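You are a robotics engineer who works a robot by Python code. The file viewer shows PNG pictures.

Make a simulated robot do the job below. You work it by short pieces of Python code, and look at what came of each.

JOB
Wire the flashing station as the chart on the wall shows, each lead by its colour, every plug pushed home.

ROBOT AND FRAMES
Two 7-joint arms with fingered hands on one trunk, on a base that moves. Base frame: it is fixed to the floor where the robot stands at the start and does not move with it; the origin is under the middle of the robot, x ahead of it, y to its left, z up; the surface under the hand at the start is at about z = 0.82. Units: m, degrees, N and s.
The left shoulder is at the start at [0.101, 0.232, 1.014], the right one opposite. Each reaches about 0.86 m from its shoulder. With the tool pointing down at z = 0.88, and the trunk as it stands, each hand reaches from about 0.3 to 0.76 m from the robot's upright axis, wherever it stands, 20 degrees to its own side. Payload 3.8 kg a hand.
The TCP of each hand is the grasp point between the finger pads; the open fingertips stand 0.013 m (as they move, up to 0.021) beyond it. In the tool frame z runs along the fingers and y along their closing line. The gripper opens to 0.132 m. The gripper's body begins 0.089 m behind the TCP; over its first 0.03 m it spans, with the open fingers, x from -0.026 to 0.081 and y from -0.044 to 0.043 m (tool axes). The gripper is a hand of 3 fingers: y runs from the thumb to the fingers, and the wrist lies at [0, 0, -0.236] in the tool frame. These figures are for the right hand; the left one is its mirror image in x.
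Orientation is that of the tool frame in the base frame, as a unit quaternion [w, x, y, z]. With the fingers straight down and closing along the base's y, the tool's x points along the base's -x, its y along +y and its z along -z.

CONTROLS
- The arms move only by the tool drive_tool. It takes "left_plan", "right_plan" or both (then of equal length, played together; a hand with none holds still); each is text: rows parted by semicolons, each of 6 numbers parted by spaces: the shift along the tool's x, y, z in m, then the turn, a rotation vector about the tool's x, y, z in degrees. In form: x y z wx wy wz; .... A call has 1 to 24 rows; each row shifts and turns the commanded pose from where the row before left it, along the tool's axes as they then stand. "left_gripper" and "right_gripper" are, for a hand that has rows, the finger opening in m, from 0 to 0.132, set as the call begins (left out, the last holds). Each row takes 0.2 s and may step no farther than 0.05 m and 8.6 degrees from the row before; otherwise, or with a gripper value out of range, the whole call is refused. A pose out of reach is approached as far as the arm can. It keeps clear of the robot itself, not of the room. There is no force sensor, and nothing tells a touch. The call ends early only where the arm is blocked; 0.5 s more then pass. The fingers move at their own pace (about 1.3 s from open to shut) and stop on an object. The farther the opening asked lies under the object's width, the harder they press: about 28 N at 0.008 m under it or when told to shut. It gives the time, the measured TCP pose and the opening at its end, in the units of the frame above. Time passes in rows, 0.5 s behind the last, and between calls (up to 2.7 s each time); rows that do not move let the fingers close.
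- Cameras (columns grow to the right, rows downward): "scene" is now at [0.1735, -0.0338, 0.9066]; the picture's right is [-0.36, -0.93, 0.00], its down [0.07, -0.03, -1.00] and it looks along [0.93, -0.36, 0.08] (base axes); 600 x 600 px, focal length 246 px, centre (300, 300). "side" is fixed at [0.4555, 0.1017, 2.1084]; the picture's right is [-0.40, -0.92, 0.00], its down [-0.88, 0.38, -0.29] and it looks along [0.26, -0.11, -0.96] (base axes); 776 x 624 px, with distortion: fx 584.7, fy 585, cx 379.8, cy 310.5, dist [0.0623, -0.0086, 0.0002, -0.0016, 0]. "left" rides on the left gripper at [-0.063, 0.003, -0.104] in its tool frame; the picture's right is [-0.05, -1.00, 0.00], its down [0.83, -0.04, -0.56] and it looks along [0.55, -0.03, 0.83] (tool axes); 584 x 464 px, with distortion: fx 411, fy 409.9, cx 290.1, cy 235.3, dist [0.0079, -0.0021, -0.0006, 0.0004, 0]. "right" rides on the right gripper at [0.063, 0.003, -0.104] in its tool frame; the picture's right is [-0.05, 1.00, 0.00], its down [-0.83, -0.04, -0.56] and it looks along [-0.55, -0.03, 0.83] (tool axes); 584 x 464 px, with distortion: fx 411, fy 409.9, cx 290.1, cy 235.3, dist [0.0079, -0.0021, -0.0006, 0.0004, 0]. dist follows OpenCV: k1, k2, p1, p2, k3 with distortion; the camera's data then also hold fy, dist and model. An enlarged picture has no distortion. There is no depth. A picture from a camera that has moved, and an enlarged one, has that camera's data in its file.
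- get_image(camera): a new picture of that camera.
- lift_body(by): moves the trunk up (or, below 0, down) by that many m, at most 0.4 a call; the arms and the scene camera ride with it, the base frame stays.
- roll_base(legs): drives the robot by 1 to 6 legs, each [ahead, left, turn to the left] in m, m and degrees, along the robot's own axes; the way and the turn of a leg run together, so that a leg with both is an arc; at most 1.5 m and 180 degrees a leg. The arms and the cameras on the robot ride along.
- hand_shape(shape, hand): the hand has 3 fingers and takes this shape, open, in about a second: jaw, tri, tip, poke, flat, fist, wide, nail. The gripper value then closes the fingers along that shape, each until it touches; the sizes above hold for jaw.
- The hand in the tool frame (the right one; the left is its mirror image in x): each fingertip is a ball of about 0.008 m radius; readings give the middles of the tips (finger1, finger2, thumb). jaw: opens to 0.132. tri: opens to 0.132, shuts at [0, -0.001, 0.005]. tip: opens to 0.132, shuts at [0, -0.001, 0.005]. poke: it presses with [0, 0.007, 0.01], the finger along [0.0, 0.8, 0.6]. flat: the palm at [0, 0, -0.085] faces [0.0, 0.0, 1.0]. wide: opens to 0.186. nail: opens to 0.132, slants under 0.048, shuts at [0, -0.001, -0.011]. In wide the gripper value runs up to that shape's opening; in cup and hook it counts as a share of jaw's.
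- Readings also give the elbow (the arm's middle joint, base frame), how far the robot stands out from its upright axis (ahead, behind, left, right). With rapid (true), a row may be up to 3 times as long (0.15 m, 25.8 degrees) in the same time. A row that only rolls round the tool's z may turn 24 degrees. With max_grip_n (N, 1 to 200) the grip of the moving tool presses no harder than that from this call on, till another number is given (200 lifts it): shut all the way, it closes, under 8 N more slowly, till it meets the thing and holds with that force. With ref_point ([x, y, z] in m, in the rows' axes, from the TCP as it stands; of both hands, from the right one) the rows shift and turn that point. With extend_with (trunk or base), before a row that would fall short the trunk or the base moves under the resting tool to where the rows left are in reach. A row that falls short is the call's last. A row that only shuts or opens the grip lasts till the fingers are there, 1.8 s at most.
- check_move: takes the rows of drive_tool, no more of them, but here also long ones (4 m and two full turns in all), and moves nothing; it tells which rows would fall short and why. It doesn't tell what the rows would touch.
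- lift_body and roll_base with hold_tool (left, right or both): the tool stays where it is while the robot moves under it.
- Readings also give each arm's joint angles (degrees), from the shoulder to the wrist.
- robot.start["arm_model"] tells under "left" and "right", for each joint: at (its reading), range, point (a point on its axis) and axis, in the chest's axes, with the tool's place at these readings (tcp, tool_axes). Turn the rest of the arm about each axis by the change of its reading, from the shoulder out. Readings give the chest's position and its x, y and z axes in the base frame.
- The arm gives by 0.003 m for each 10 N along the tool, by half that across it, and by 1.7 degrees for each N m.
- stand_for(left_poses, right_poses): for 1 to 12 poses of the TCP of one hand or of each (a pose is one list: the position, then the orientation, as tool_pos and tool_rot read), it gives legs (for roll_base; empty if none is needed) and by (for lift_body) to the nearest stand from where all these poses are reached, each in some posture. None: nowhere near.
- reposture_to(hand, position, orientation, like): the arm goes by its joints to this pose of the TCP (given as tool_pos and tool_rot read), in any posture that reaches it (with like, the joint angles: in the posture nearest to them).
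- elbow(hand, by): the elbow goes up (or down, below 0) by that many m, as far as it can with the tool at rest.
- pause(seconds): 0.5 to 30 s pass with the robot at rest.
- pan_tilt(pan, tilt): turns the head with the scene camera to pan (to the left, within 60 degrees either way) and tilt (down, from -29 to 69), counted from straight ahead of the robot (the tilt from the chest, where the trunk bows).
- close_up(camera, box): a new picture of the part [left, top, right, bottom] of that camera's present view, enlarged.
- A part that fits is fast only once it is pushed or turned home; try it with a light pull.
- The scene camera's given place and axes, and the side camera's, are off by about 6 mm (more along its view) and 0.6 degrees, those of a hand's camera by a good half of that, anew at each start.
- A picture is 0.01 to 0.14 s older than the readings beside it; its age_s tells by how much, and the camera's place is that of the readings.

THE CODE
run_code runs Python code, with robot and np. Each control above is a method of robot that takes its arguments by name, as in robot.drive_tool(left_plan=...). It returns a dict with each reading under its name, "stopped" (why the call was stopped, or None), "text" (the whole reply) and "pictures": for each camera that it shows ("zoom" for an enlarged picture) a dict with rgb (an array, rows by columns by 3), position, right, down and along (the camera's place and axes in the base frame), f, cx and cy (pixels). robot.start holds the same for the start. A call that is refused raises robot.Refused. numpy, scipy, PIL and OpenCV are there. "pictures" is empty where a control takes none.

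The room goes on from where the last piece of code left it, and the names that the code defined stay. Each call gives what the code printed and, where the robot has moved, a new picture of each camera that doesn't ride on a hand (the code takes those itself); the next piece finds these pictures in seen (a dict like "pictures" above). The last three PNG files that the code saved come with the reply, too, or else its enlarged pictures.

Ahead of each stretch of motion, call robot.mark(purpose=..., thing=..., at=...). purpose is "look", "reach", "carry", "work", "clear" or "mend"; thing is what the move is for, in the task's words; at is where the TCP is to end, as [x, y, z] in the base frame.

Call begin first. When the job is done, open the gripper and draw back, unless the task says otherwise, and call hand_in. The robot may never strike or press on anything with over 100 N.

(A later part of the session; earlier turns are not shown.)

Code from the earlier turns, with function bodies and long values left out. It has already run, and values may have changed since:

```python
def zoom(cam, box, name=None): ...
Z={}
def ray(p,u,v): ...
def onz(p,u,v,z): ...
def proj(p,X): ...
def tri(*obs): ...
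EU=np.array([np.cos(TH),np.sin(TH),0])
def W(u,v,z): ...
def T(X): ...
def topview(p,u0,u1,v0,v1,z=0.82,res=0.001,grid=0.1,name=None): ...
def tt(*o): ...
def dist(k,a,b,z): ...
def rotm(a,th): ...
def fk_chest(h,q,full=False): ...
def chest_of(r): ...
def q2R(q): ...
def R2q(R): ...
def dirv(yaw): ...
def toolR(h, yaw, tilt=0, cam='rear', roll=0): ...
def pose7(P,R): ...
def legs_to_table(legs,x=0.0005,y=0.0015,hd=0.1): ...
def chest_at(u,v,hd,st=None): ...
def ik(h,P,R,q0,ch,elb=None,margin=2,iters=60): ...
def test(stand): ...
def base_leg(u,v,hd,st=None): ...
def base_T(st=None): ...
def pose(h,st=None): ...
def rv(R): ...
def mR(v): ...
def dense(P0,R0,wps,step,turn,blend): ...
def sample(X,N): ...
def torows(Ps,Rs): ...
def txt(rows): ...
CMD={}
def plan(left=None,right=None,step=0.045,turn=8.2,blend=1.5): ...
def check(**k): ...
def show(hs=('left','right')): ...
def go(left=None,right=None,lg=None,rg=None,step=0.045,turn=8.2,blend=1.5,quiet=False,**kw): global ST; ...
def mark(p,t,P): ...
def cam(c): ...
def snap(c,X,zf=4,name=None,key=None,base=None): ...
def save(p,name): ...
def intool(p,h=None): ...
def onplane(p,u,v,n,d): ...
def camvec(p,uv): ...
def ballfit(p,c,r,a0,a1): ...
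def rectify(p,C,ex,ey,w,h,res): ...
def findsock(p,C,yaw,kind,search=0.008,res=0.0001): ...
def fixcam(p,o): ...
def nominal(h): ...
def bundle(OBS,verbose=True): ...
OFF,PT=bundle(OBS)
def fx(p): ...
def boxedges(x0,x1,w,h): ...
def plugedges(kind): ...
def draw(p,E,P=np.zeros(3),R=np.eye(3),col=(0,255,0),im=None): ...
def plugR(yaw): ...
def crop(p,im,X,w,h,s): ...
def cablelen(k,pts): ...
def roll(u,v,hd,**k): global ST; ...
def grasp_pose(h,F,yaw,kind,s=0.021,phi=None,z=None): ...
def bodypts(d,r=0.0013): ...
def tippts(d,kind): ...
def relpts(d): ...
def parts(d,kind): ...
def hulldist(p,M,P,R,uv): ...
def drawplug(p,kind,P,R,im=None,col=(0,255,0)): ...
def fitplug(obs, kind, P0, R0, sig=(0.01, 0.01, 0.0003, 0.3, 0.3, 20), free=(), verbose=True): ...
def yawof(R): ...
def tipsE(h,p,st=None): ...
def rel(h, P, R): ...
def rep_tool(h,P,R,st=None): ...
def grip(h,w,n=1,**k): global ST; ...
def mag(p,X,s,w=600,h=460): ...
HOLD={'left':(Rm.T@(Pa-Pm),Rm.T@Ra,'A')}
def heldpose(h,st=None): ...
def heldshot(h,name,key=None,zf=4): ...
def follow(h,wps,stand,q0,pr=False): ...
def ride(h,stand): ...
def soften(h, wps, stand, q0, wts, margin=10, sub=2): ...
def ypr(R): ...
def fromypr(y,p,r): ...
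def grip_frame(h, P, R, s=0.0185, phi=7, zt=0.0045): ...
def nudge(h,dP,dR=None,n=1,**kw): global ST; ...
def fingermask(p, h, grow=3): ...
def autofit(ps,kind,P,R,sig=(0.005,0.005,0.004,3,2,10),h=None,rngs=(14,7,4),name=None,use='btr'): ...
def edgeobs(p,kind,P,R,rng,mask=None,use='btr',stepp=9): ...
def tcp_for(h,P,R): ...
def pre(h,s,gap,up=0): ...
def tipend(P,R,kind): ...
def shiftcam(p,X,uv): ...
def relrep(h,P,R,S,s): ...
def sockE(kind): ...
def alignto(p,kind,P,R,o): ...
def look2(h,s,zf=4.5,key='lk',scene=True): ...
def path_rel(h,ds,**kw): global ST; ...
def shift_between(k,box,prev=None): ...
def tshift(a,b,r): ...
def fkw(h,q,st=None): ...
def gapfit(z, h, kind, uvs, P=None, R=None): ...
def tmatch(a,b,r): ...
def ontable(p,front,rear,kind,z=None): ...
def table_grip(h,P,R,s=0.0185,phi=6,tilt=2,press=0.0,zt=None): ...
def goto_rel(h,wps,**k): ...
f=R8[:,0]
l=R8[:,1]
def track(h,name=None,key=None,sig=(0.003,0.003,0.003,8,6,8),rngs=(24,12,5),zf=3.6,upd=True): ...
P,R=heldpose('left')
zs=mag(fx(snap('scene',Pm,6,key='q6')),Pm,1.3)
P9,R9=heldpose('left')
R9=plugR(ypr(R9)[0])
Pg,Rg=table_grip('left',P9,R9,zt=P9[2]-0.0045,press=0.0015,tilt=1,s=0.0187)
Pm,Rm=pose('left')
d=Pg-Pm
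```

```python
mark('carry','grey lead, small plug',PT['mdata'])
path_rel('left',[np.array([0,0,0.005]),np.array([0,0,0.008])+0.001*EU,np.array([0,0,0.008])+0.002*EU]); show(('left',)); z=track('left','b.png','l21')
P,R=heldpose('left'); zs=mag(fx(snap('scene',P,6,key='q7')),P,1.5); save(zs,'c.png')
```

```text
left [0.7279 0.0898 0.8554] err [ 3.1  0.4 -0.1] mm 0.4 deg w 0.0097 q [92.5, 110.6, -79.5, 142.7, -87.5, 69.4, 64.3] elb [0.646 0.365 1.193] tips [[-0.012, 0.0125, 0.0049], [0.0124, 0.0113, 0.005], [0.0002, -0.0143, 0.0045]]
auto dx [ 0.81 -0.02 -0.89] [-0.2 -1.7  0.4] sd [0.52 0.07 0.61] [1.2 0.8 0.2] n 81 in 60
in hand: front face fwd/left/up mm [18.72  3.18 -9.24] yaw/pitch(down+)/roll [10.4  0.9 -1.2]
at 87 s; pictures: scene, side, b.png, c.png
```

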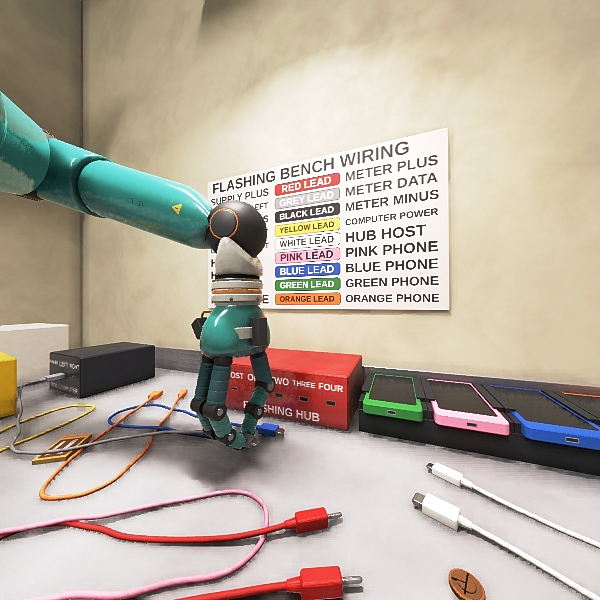

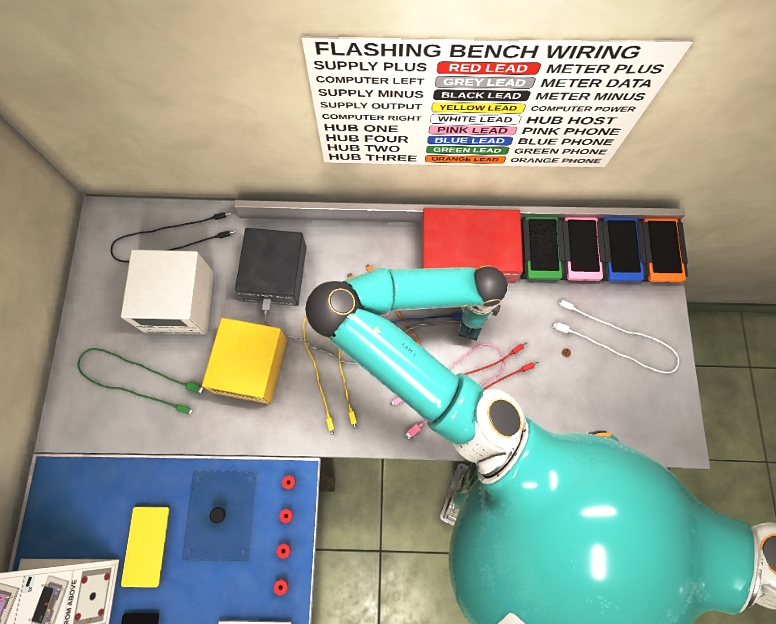

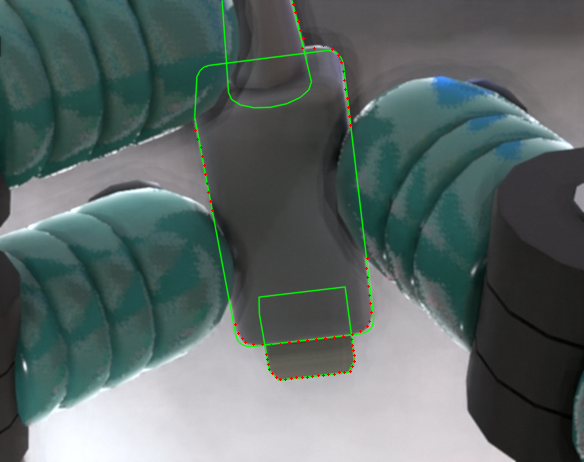

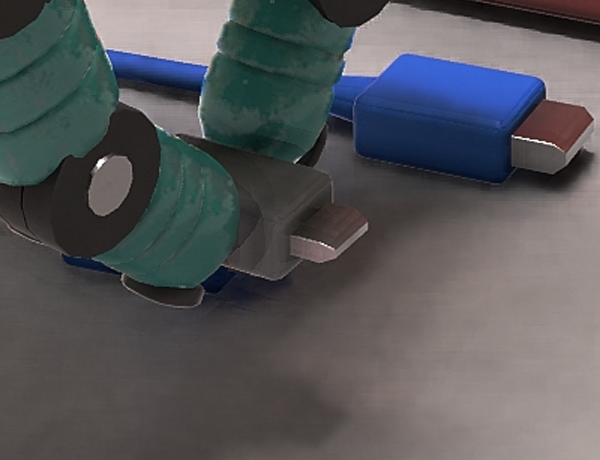

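```python
Pc,Rc=CMD['left']
Lw=[(W(0.745,0.105,0.95),Rc),(W(0.77,0.17,1.12),toolR('left',-85,-0))]
r=check(left=Lw)
if 'every row is in reach' in r['text']:
    go(left=Lw,step=0.04); 
    roll(0.25,0.06,-3); show(); track('left','a.png')
    Z['x1b']=dict(zoom('side',[335,255,465,385]),cam='side'); print('battery',tshift(Z['x1'],Z['x1b'],(185,395,315,535)))
```

```text
N 8 every row is in reach
left fingertips at the last pose, as now bent (base frame): [[0.764, -0.155, 1.115], [0.756, -0.178, 1.115], [0.784, -0.175, 1.116]]
rows 9 clock 89.2
left [0.7701 0.1696 1.1219] err [ 0.1 -0.4  1.9] mm 0.4 deg w 0.0 q [113.7, 117.1, -54.6, 113.1, -57.9, 115.3, 62.3] elb [0.607 0.375 1.215] tips [[-0.0117, 0.004, 0.0053], [0.0115, 0.0039, 0.0052], [0.0004, -0.0045, 0.0048]]
base [ 0.246  0.057 -3.5  ] None
left [0.5926 0.4552 1.1214]  w 0.0 q [113.7, 117.0, -54.7, 113.1, -58.0, 115.2, 62.3] elb [0.364 0.593 1.213] tips [[-0.0117, 0.004, 0.0053], [0.0118, 0.0027, 0.0057], [0.0004, -0.0045, 0.0048]]
right [ 0.5395 -0.5018  1.0007]  w 0.0205 q [98.9, 128.7, -73.5, 108.1, 111.7, -90.6, -80.0] elb [ 0.242 -0.479  1.223] tips [[0.0124, 0.0187, -0.0105], [-0.0115, 0.0176, -0.0116], [-0.0002, -0.0192, -0.0116]]
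auto dx [-0.37 -0.92 -0.22] [-1.3  0.1  0.9] sd [1.92 0.76 2.34] [6.9 5.9 6.3] n 7 in 7
in hand: front face fwd/left/up mm [18.52  2.21 -9.44] yaw/pitch(down+)/roll [11.2  1.1 -2.5]
battery (np.int64(0), np.int64(0), 0.82)
at 92 s; pictures: scene, side, a.png
```

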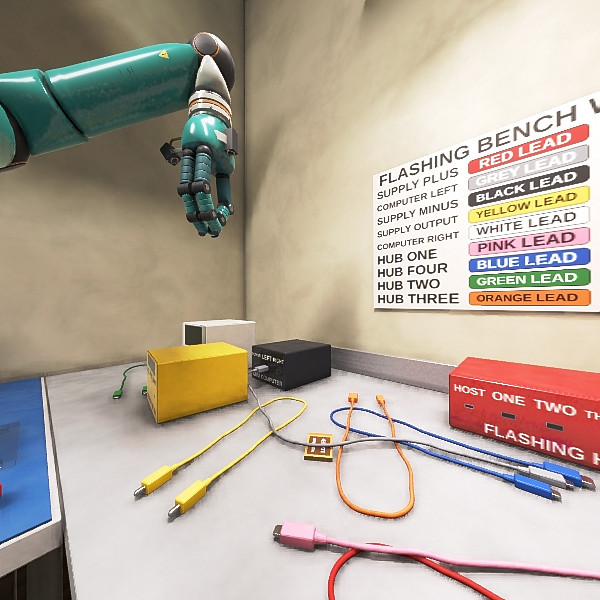

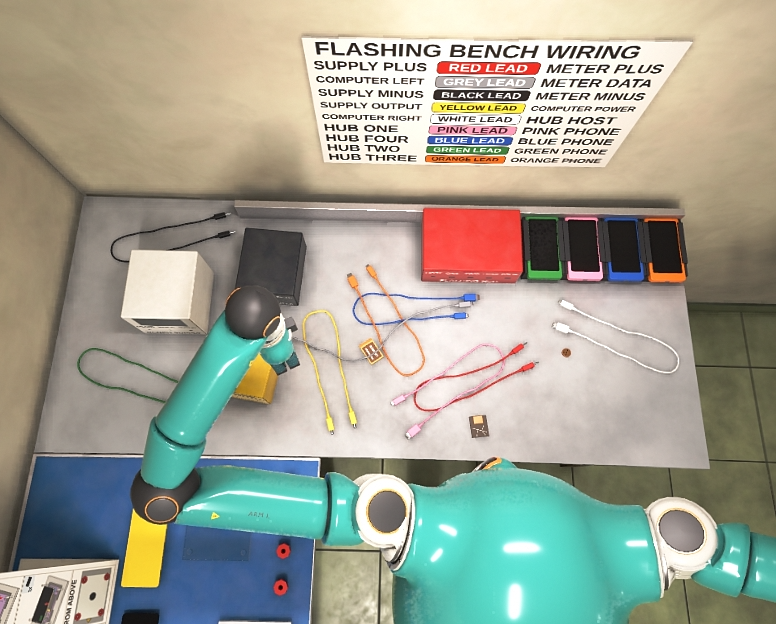

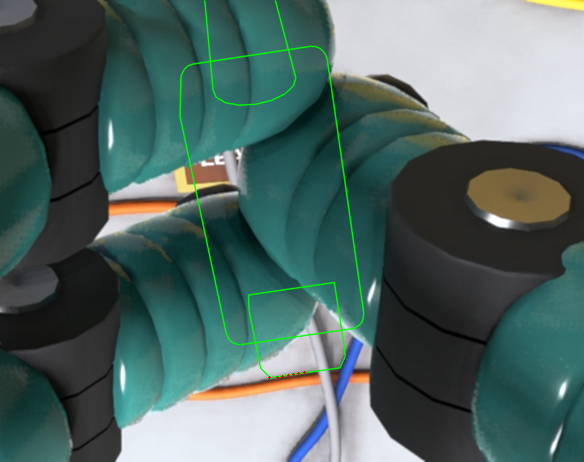

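```python
HOLD.pop('left',None)
snap('side',(440,315),6,'a.png','q8'); snap('scene',(545,478),5.5,'b.png','q9');
```

```text
at 94 s; pictures: a.png, b.png
```

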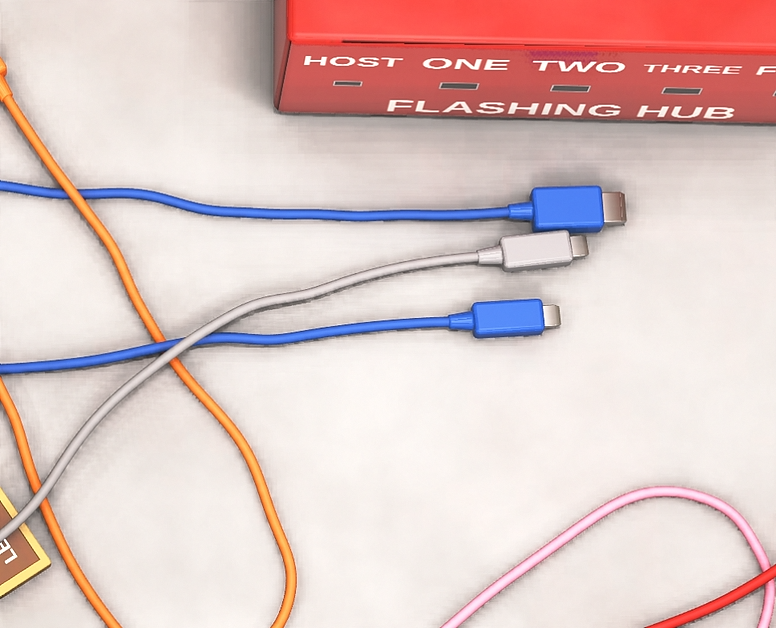

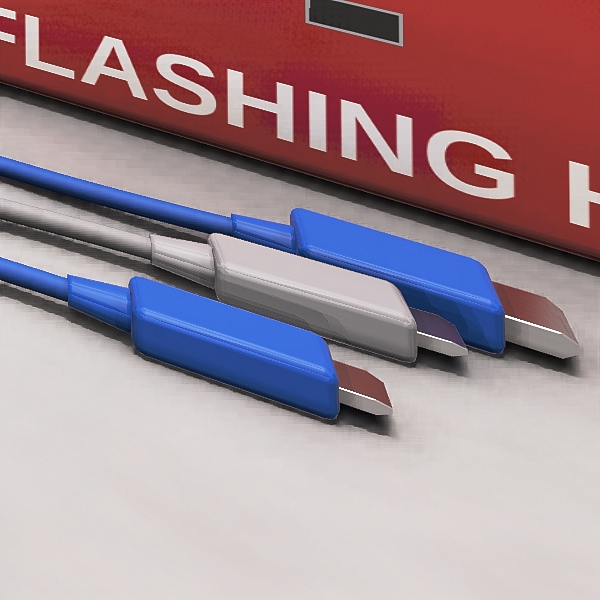

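```python
a=fx(snap('side',(392,332),6,'a.png','q10')); b=fx(snap('scene',(375,445),4,'b.png','q11'))
```

```text
at 97 s; pictures: a.png, b.png
```

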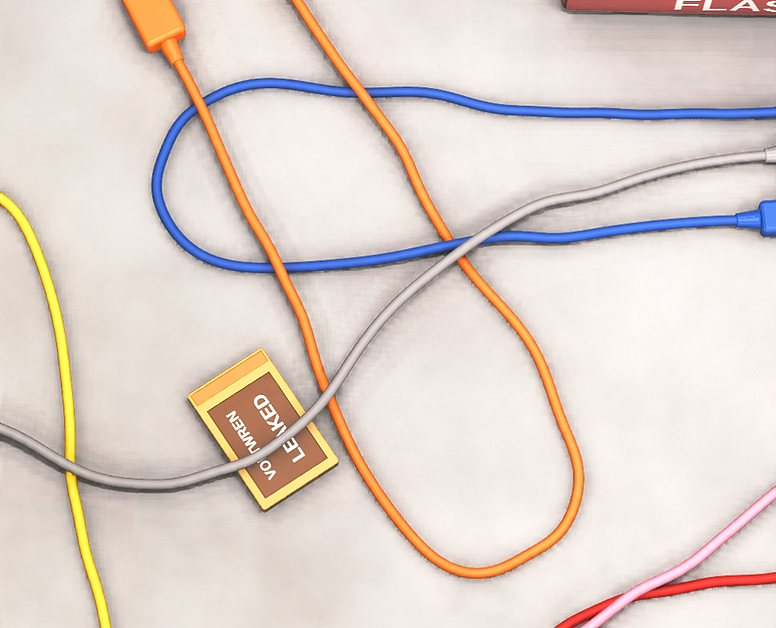

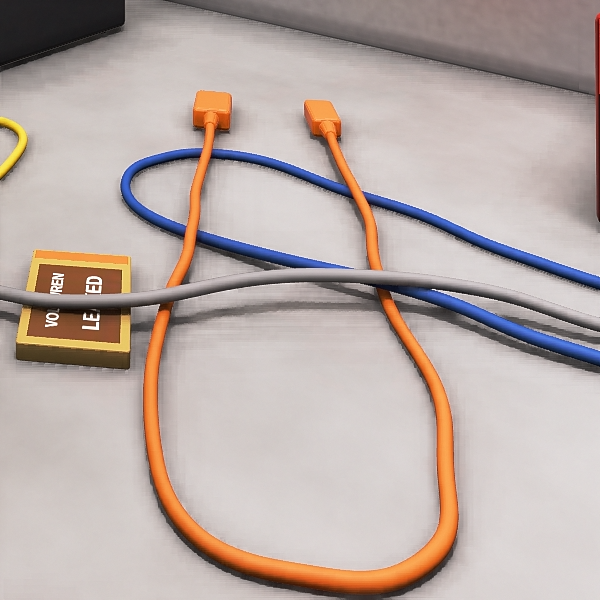

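```python
def curve3(a,pa,b,pb):
    pb=np.array(pb,float); s=np.linspace(0,len(pb)-1,200); B=np.c_[np.interp(s,range(len(pb)),pb[:,0]),np.interp(s,range(len(pb)),pb[:,1])]; out=[]
    for uv in pa:
        best=min((np.min(np.linalg.norm(B-proj(b,onz(a,*uv,z)),axis=1)),z) for z in np.arange(0.81,1.0,0.0005)); out.append(onz(a,*uv,best[1])); print(T(out[-1]).round(4),round(best[0],1))
    return np.array(out)
G=curve3(a,[(325,397),(350,358),(375,325),(405,293),(440,266),(475,241),(530,208)],b,[(0,293),(60,301),(130,299),(200,287),(260,278),(330,274),(400,278),(470,290),(540,309),(600,330)])
print('orange on table'); curve3(a,[(440,566),(490,572)],b,[(200,535),(260,563),(330,579),(380,580),(420,566)]);
```

```text
[0.6727 0.2846 0.833 ] 0.9
[0.688  0.2756 0.8325] 0.8
[0.7008 0.2664 0.833 ] 0.4
[0.7134 0.2553 0.833 ] 1.2
[0.7241 0.2423 0.8335] 0.6
[0.7343 0.2292 0.833 ] 0.5
[0.7489 0.2082 0.829 ] 1.1
orange on table
[0.6128 0.2407 0.8175] 28.0
[0.609  0.2225 0.8275] 0.5
at 97 s; pictures: none, as the robot has not moved
```

```python
ZT=0.8215
Pk=W(0.700,0.2672,ZT+0.013); Rk=toolR('left',-37)
mark('mend','grey lead',Pk)
Lw=[(Pk+[0,0,0.10],Rk),(Pk+[0,0,0.025],Rk)]
go(left=Lw,lg=0.017)
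z=fx(snap('left',Pk-[0,0,0.004],2.2,key='l22'))
E=[(G[i],G[i+1]) for i in range(len(G)-1)]
save(draw(z,E+tipsE('left',z)),'a.png')
```

```text
rows 10 clock 99.2
left [0.7002 0.2693 0.8591] err [ 0.2  2.1 -0.4] mm 0.3 deg w 0.0181 q [95.2, 79.6, -71.0, 120.1, -88.2, 82.8, 119.1] elb [0.554 0.527 1.133] tips [[-0.0127, 0.0162, 0.0051], [0.0122, 0.0157, 0.0059], [0.0004, -0.0179, 0.0042]]
at 99 s; pictures: scene, side, a.png
```

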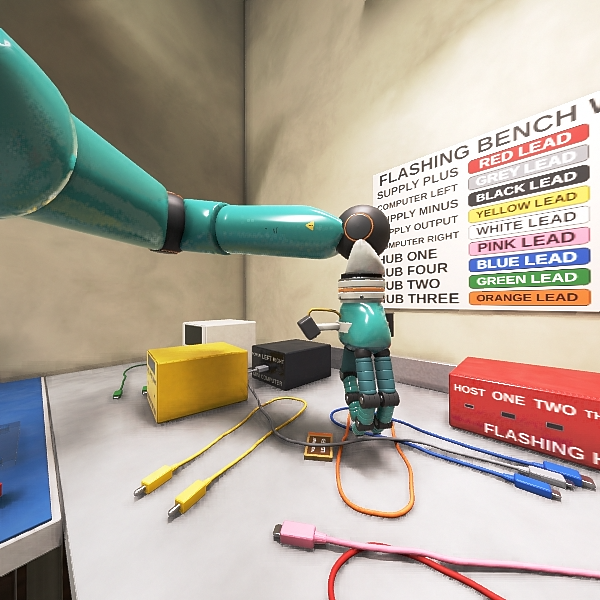

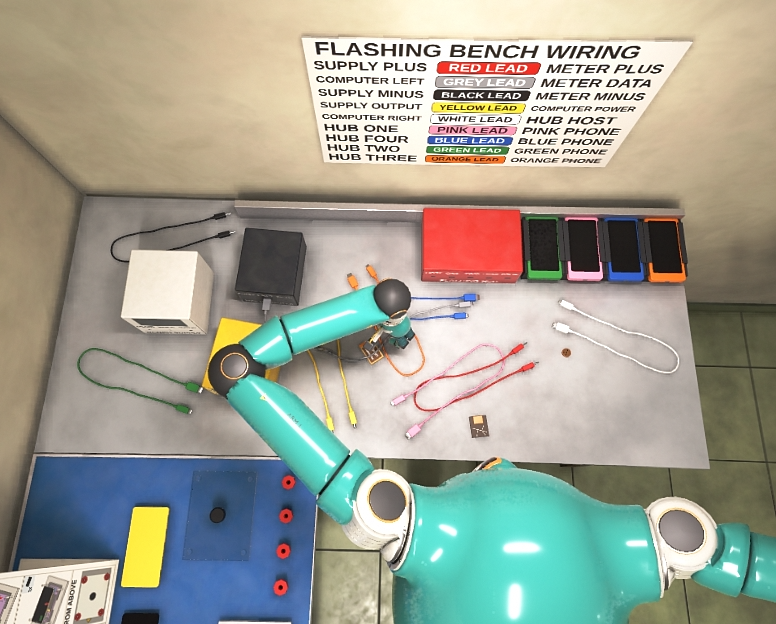

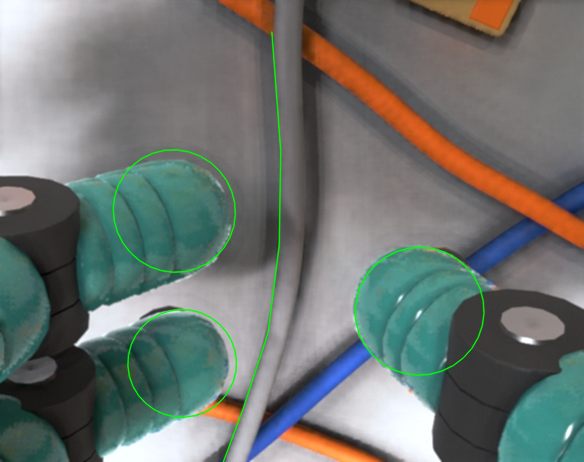

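```python
Pk2=Pk+0.001*dirv(53)-[0,0,0.001]
go(left=[(Pk2,Rk,0.012)],blend=0.5,quiet=True)
grip('left',0.0,n=3,max_grip_n=12)
z=fx(snap('left',(290,225),2.5,'a.png',key='l23'))
mark('carry','grey lead',W(0.62,0.52,1.0))
go(left=[(Pk2+[0,0,0.03],Rk,0.012),(W(0.725,0.235,0.92),Rk,0.025),(W(0.73,0.23,1.02),Rk,0.03)],blend=1)
save(cam('left'),'b.png'); snap('scene',W(0.75,0.2,0.93),2.2,'c.png');
```

```text
left [0.7005 0.2691 0.8342] err [-0.1  1.1  0.7] mm 0.3 deg w 0.0 q [92.6, 78.5, -72.1, 119.7, -91.4, 80.7, 119.4] elb [0.559 0.527 1.122] tips [[-0.0118, 0.0087, 0.0053], [0.0113, 0.0085, 0.0058], [0.0003, -0.0097, 0.005]]
rows 10 clock 104.0
left [0.7289 0.2305 1.0189] err [-1.1  0.5 -1.1] mm 0.3 deg w 0.0 q [112.8, 72.7, -63.4, 106.7, -73.8, 101.6, 118.7] elb [0.584 0.483 1.187] tips [[-0.0119, 0.0042, 0.0048], [0.0116, 0.0031, 0.0045], [0.0005, -0.0067, 0.0041]]
at 104 s; pictures: scene, side, a.png, b.png, c.png
```

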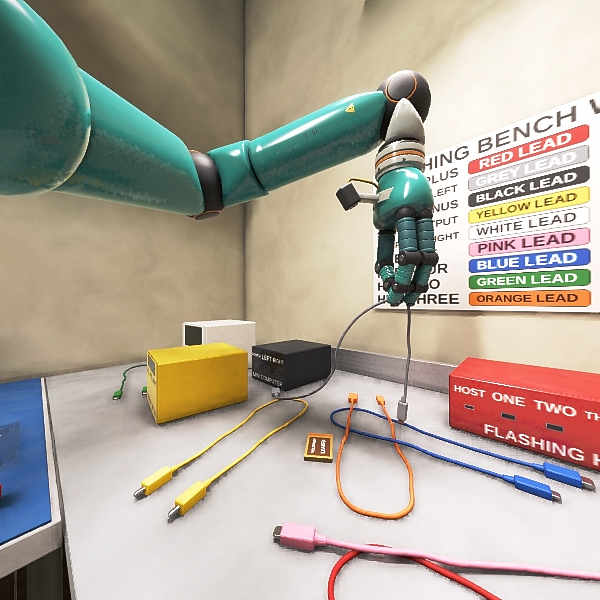

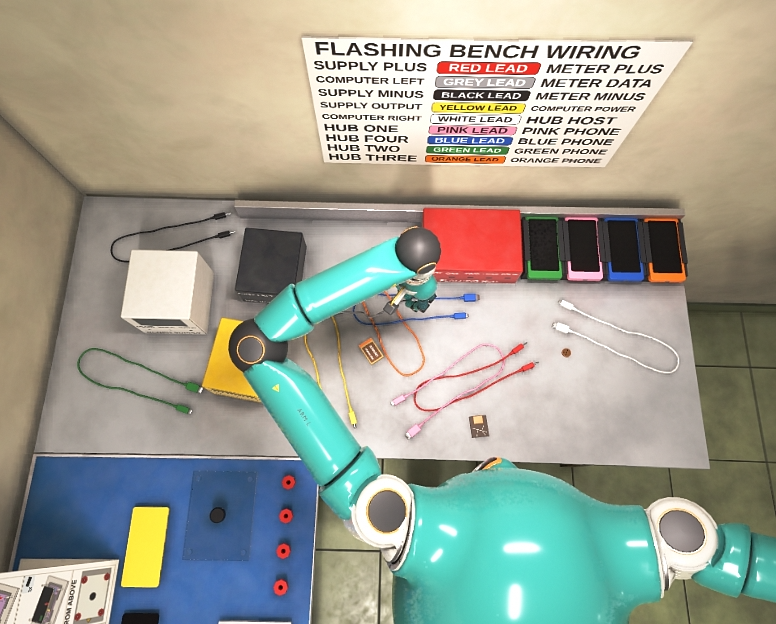

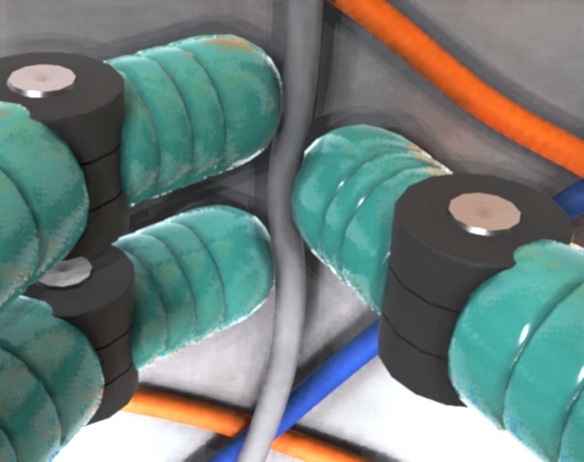

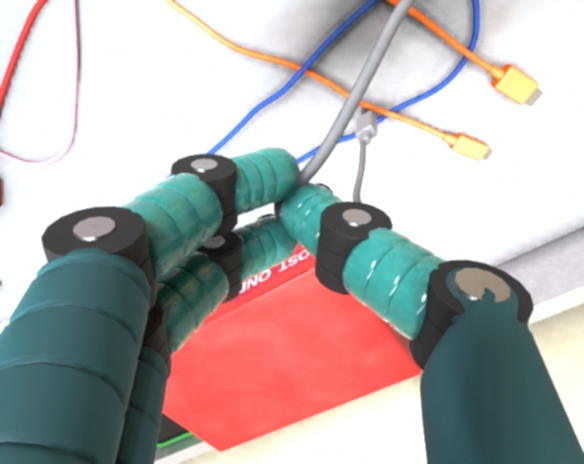

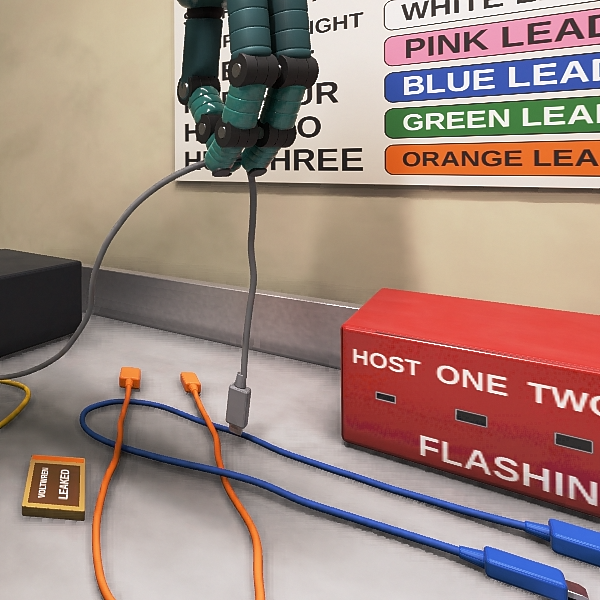

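```python
Lw=[(W(0.72,0.32,1.10),toolR('left',-25,5)),(W(0.64,0.585,1.105),toolR('left',0,5))]
r=check(left=Lw)
if 'every row is in reach' in r['text']:
    go(left=Lw,step=0.035,blend=2.5)
    ST=robot.pause(seconds=0.5)
    a=fx(snap('left',W(0.655,0.605,0.96),3,'a.png','l24')); b=fx(snap('scene',W(0.655,0.605,0.96),4,'b.png','q12'))
```

```text
N 11 every row is in reach
left fingertips at the last pose, as now bent (base frame): [[0.813, 0.264, 1.099], [0.835, 0.255, 1.101], [0.828, 0.269, 1.101]]
rows 14 clock 109.5
left [0.6385 0.5855 1.1046] err [-1.5  0.5 -0.4] mm 0.5 deg w 0.0 q [110.4, 120.6, -64.2, 93.1, -71.7, 108.4, 96.8] elb [0.349 0.593 1.215] tips [[-0.0119, 0.0042, 0.0048], [0.0116, 0.0031, 0.0045], [0.0005, -0.0067, 0.0041]]
at 110 s; pictures: scene, side, a.png, b.png
```

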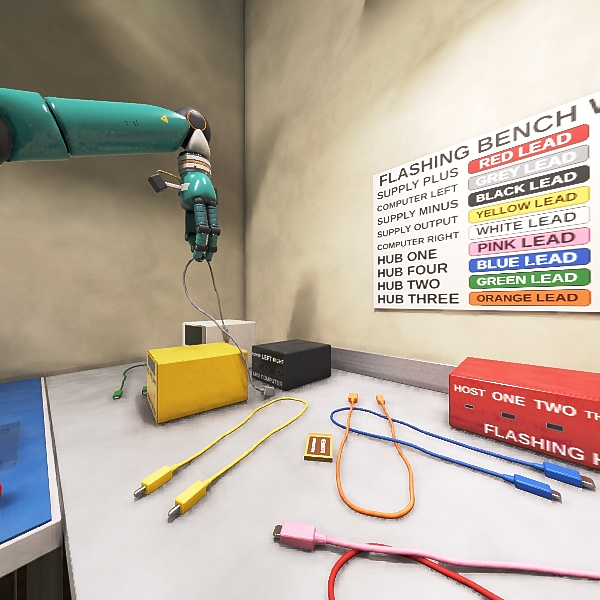

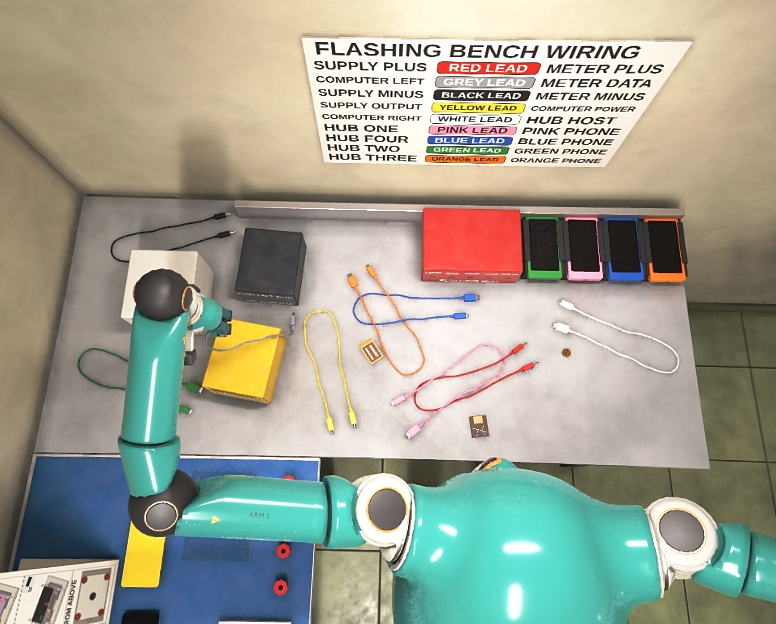

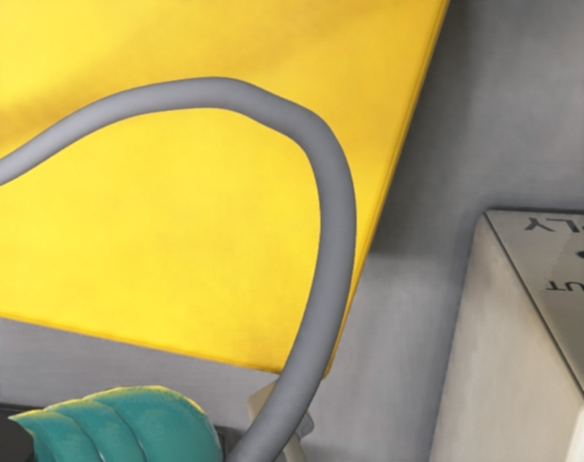

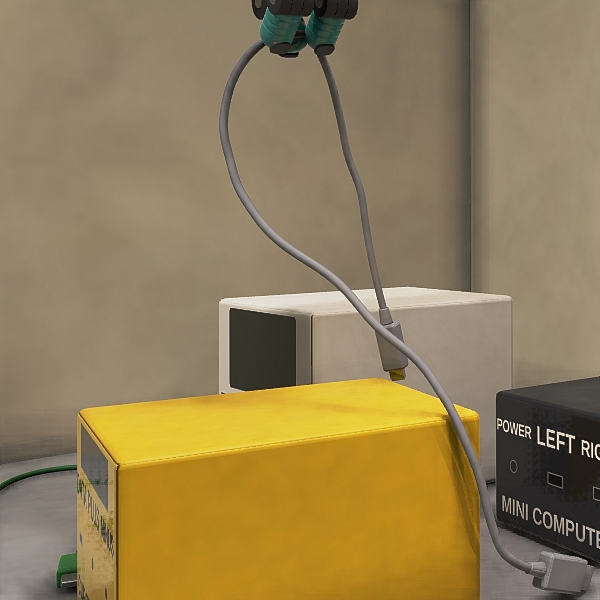

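```python
X,e=tri((a,272,392),(b,397,380)); print('tip',T(X),e)
Pm,Rm=pose('left'); off=T(X-Pm); print(off)
tip=np.array([0.652,0.612,0.9125])
h0=tip-off+[0,0,0.004]
mark('mend','grey lead',W(0.56,0.48,0.94))
Lw=[(W(*(h0+[0,0,0.012])),toolR('left',3,5)),(W(*h0),toolR('left',5,5)),(W(0.575,0.53,1.035),toolR('left',25,3)),(W(0.562,0.495,0.975),toolR('left',40,0)),(W(0.56,0.485,0.94),toolR('left',45,0))]
r=check(left=Lw)
if 'every row is in reach' in r['text']:
    go(left=Lw,step=0.025,blend=1)
    save(cam('left'),'a.png'); b=fx(snap('scene',W(0.64,0.54,0.89),3,'b.png','q12'))
    a2,b2=shift_between('e',[190,220,320,350]); print('computer',tshift(a2,b2,(560,30,650,150)))
```

```text
tip [0.7112 0.6112 0.9179] [0.0005857176191027942, 0.000585717619102783]
[ 0.0726  0.0258 -0.1867]
N 9 every row is in reach
left fingertips at the last pose, as now bent (base frame): [[0.701, 0.198, 0.935], [0.723, 0.207, 0.935], [0.709, 0.212, 0.936]]
rows 12 clock 112.9
left [0.5593 0.4851 0.9398] err [-0.7  0.1 -0.2] mm 0.3 deg w 0.0 q [92.7, 134.3, -74.3, 132.4, -70.1, 76.2, 158.7] elb [0.279 0.582 1.237] tips [[-0.0119, 0.0042, 0.0048], [0.0116, 0.0031, 0.0045], [0.0005, -0.0067, 0.0041]]
computer (np.int64(0), np.int64(0), 1.0)
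at 113 s; pictures: scene, side, a.png, b.png
```

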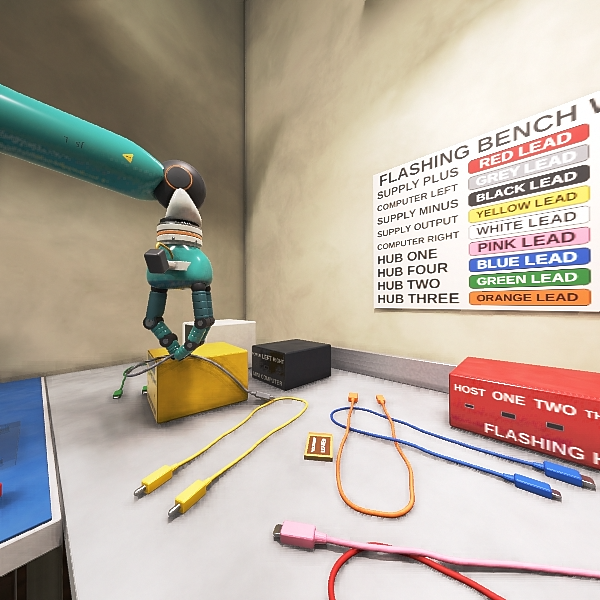

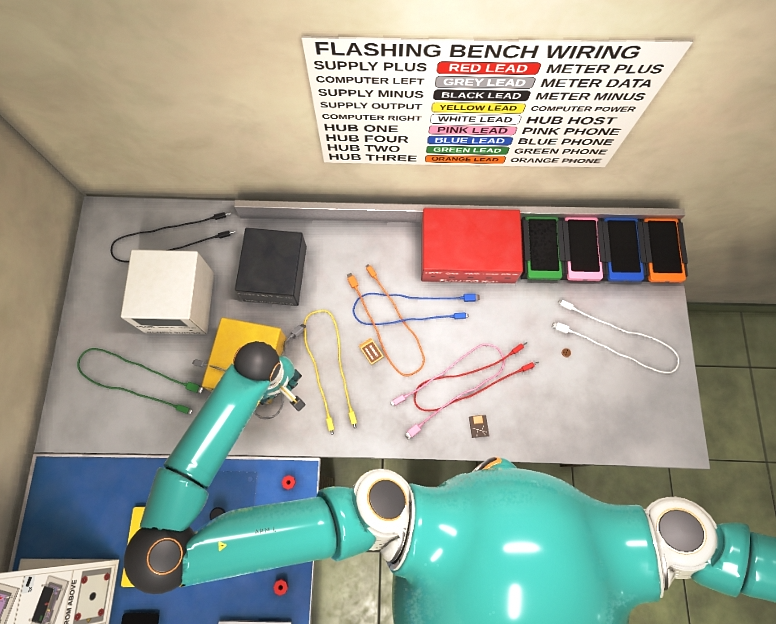

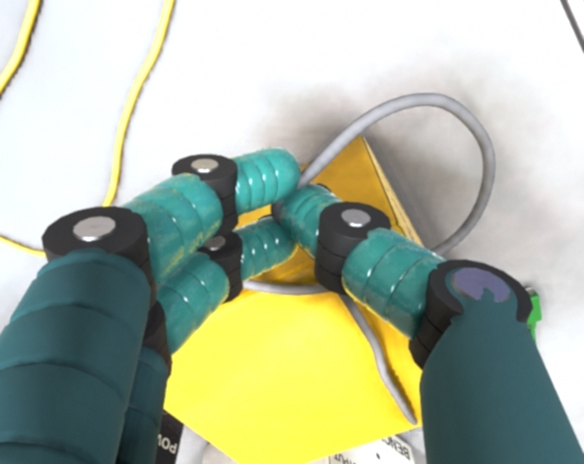

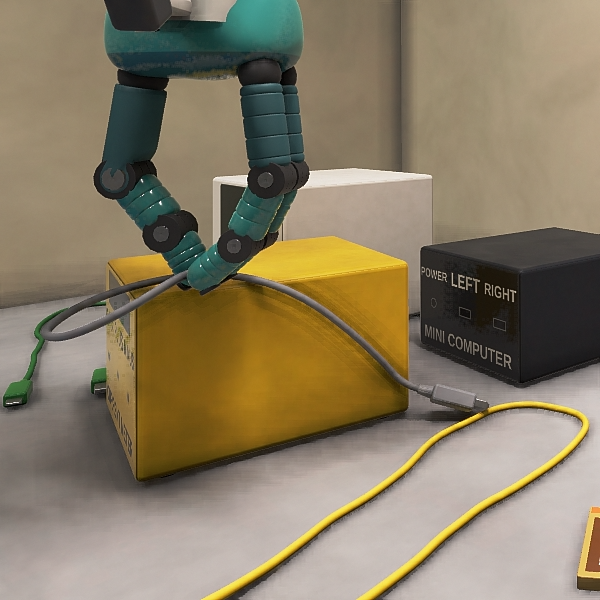

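```python
snap('side',(235,365),6,'a.png','q13')
Pc,Rc=CMD['left']
mark('clear','grey lead',Pc+[0,0,0.08])
go(left=[(Pc+[0.0,0,-0.012],Rc,0.012)],blend=0.5,quiet=True)
grip('left',0.03,n=2)
go(left=[(Pc+[0,0,0.03],Rc,0.025),(W(0.57,0.53,1.02),toolR('left',40))],blend=1)
save(cam('left'),'b.png'); snap('side',(245,365),5,'c.png','q14');
```

```text
left [0.5612 0.4863 0.9269] err [ 1.2  1.3 -1.1] mm 0.3 deg w 0.0309 q [91.6, 133.7, -75.7, 132.9, -71.6, 73.9, 159.1] elb [0.283 0.577 1.238] tips [[-0.0119, 0.0232, 0.0054], [0.0124, 0.0226, 0.0052], [0.0005, -0.025, 0.004]]
rows 5 clock 116.4
left [0.5689 0.5273 1.0209] err [-1.1 -2.7  0.9] mm 0.1 deg w 0.0305 q [96.2, 134.9, -66.0, 119.0, -63.3, 91.4, 144.3] elb [0.271 0.573 1.235] tips [[-0.0119, 0.0232, 0.0054], [0.0124, 0.0226, 0.0052], [0.0005, -0.0241, 0.0039]]
at 116 s; pictures: scene, side, a.png, b.png, c.png
```

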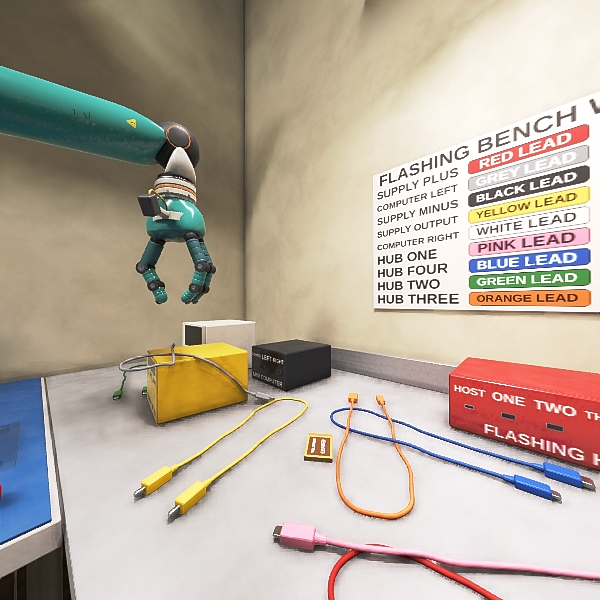

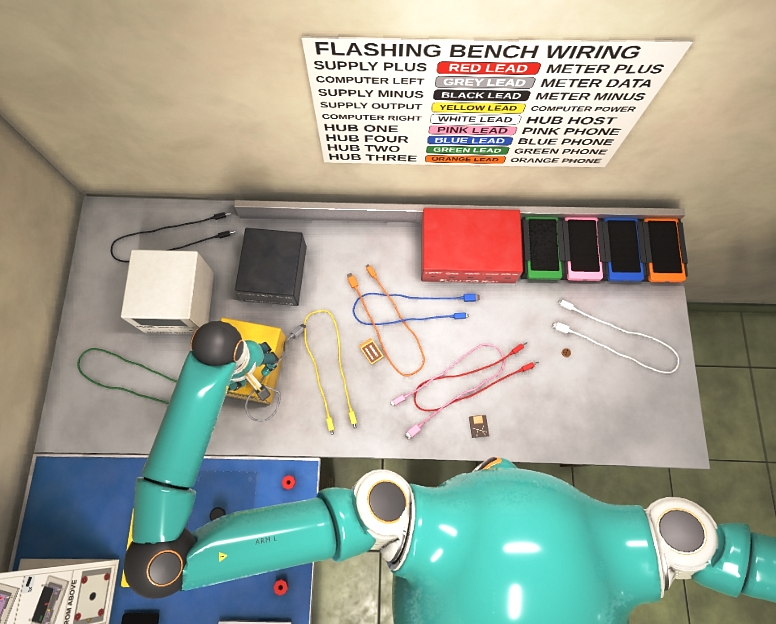

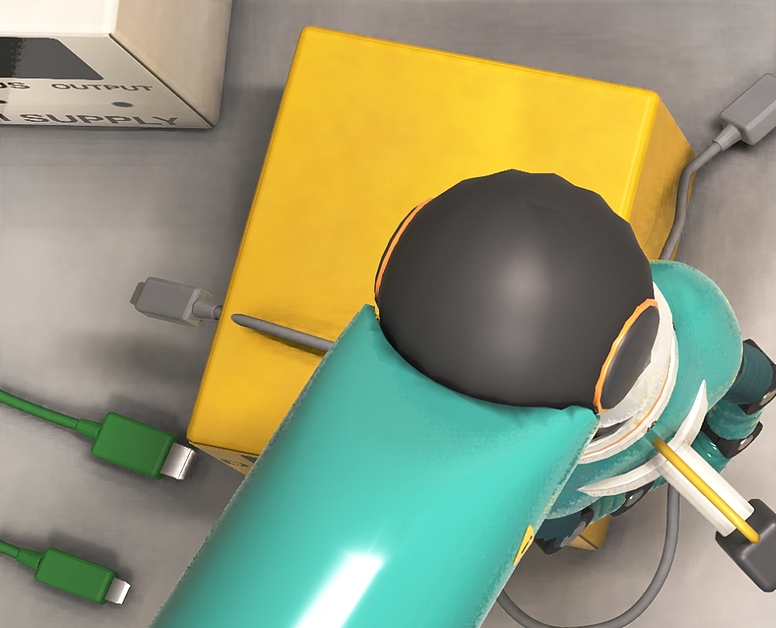

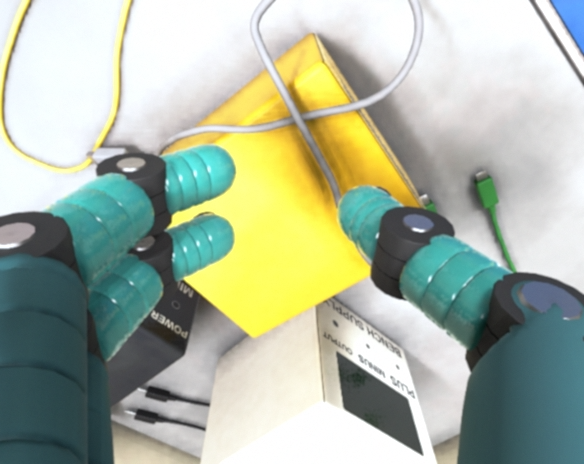

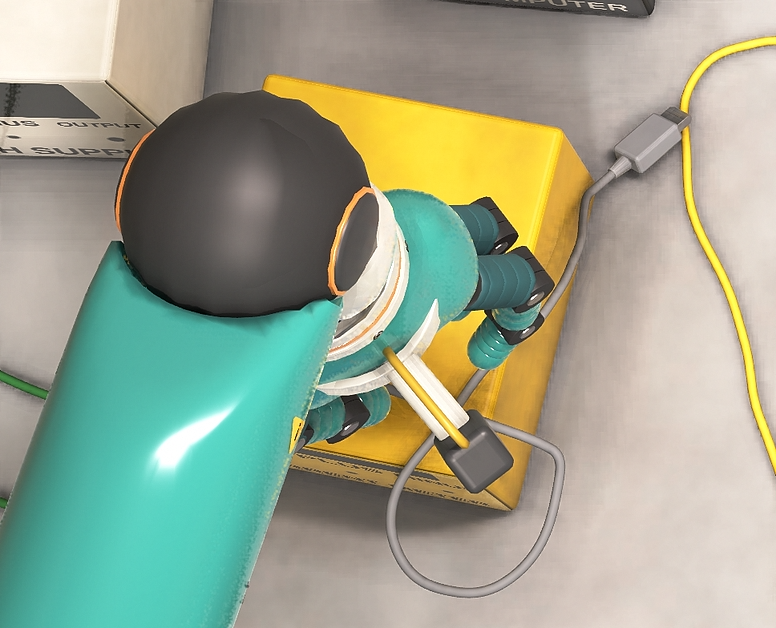

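```python
mark('mend','grey lead, small plug',W(0.61,0.68,0.90))
roll(0.26,0.12,4); show(('left',))
Lw=[(W(0.615,0.705,0.985),toolR('left',70,-22))]
r=check(left=Lw)
if 'every row is in reach' in r['text']:
    go(left=Lw,lg=0.024)
    save(cam('left'),'a.png'); a=fx(snap('left',W(0.61,0.675,0.89),3,'b.png','l25')); b=fx(snap('side',(215,365),6,'c.png','q15'))
```

```text
base [0.26  0.115 4.   ] None
left [0.5207 0.6271 1.0189]  w 0.0305 q [96.1, 134.9, -66.0, 119.1, -63.4, 91.3, 144.5] elb [0.222 0.634 1.237] tips [[-0.0119, 0.0232, 0.0054], [0.0124, 0.0226, 0.0052], [0.0005, -0.0241, 0.0039]]
N 6 every row is in reach
left fingertips at the last pose, as now bent (base frame): [[0.861, 0.356, 0.986], [0.877, 0.372, 0.977], [0.836, 0.397, 0.983]]
rows 6 clock 119.7
left [0.6154 0.703  0.984 ] err [ 0.4 -2.  -1. ] mm 0.1 deg w 0.0224 q [88.8, 106.6, -68.7, 68.5, -56.3, 104.8, 144.5] elb [0.372 0.666 1.189] tips [[-0.0118, 0.021, 0.006], [0.0113, 0.0193, 0.0067], [0.0002, -0.0212, 0.0045]]
at 120 s; pictures: scene, side, a.png, b.png, c.png
```

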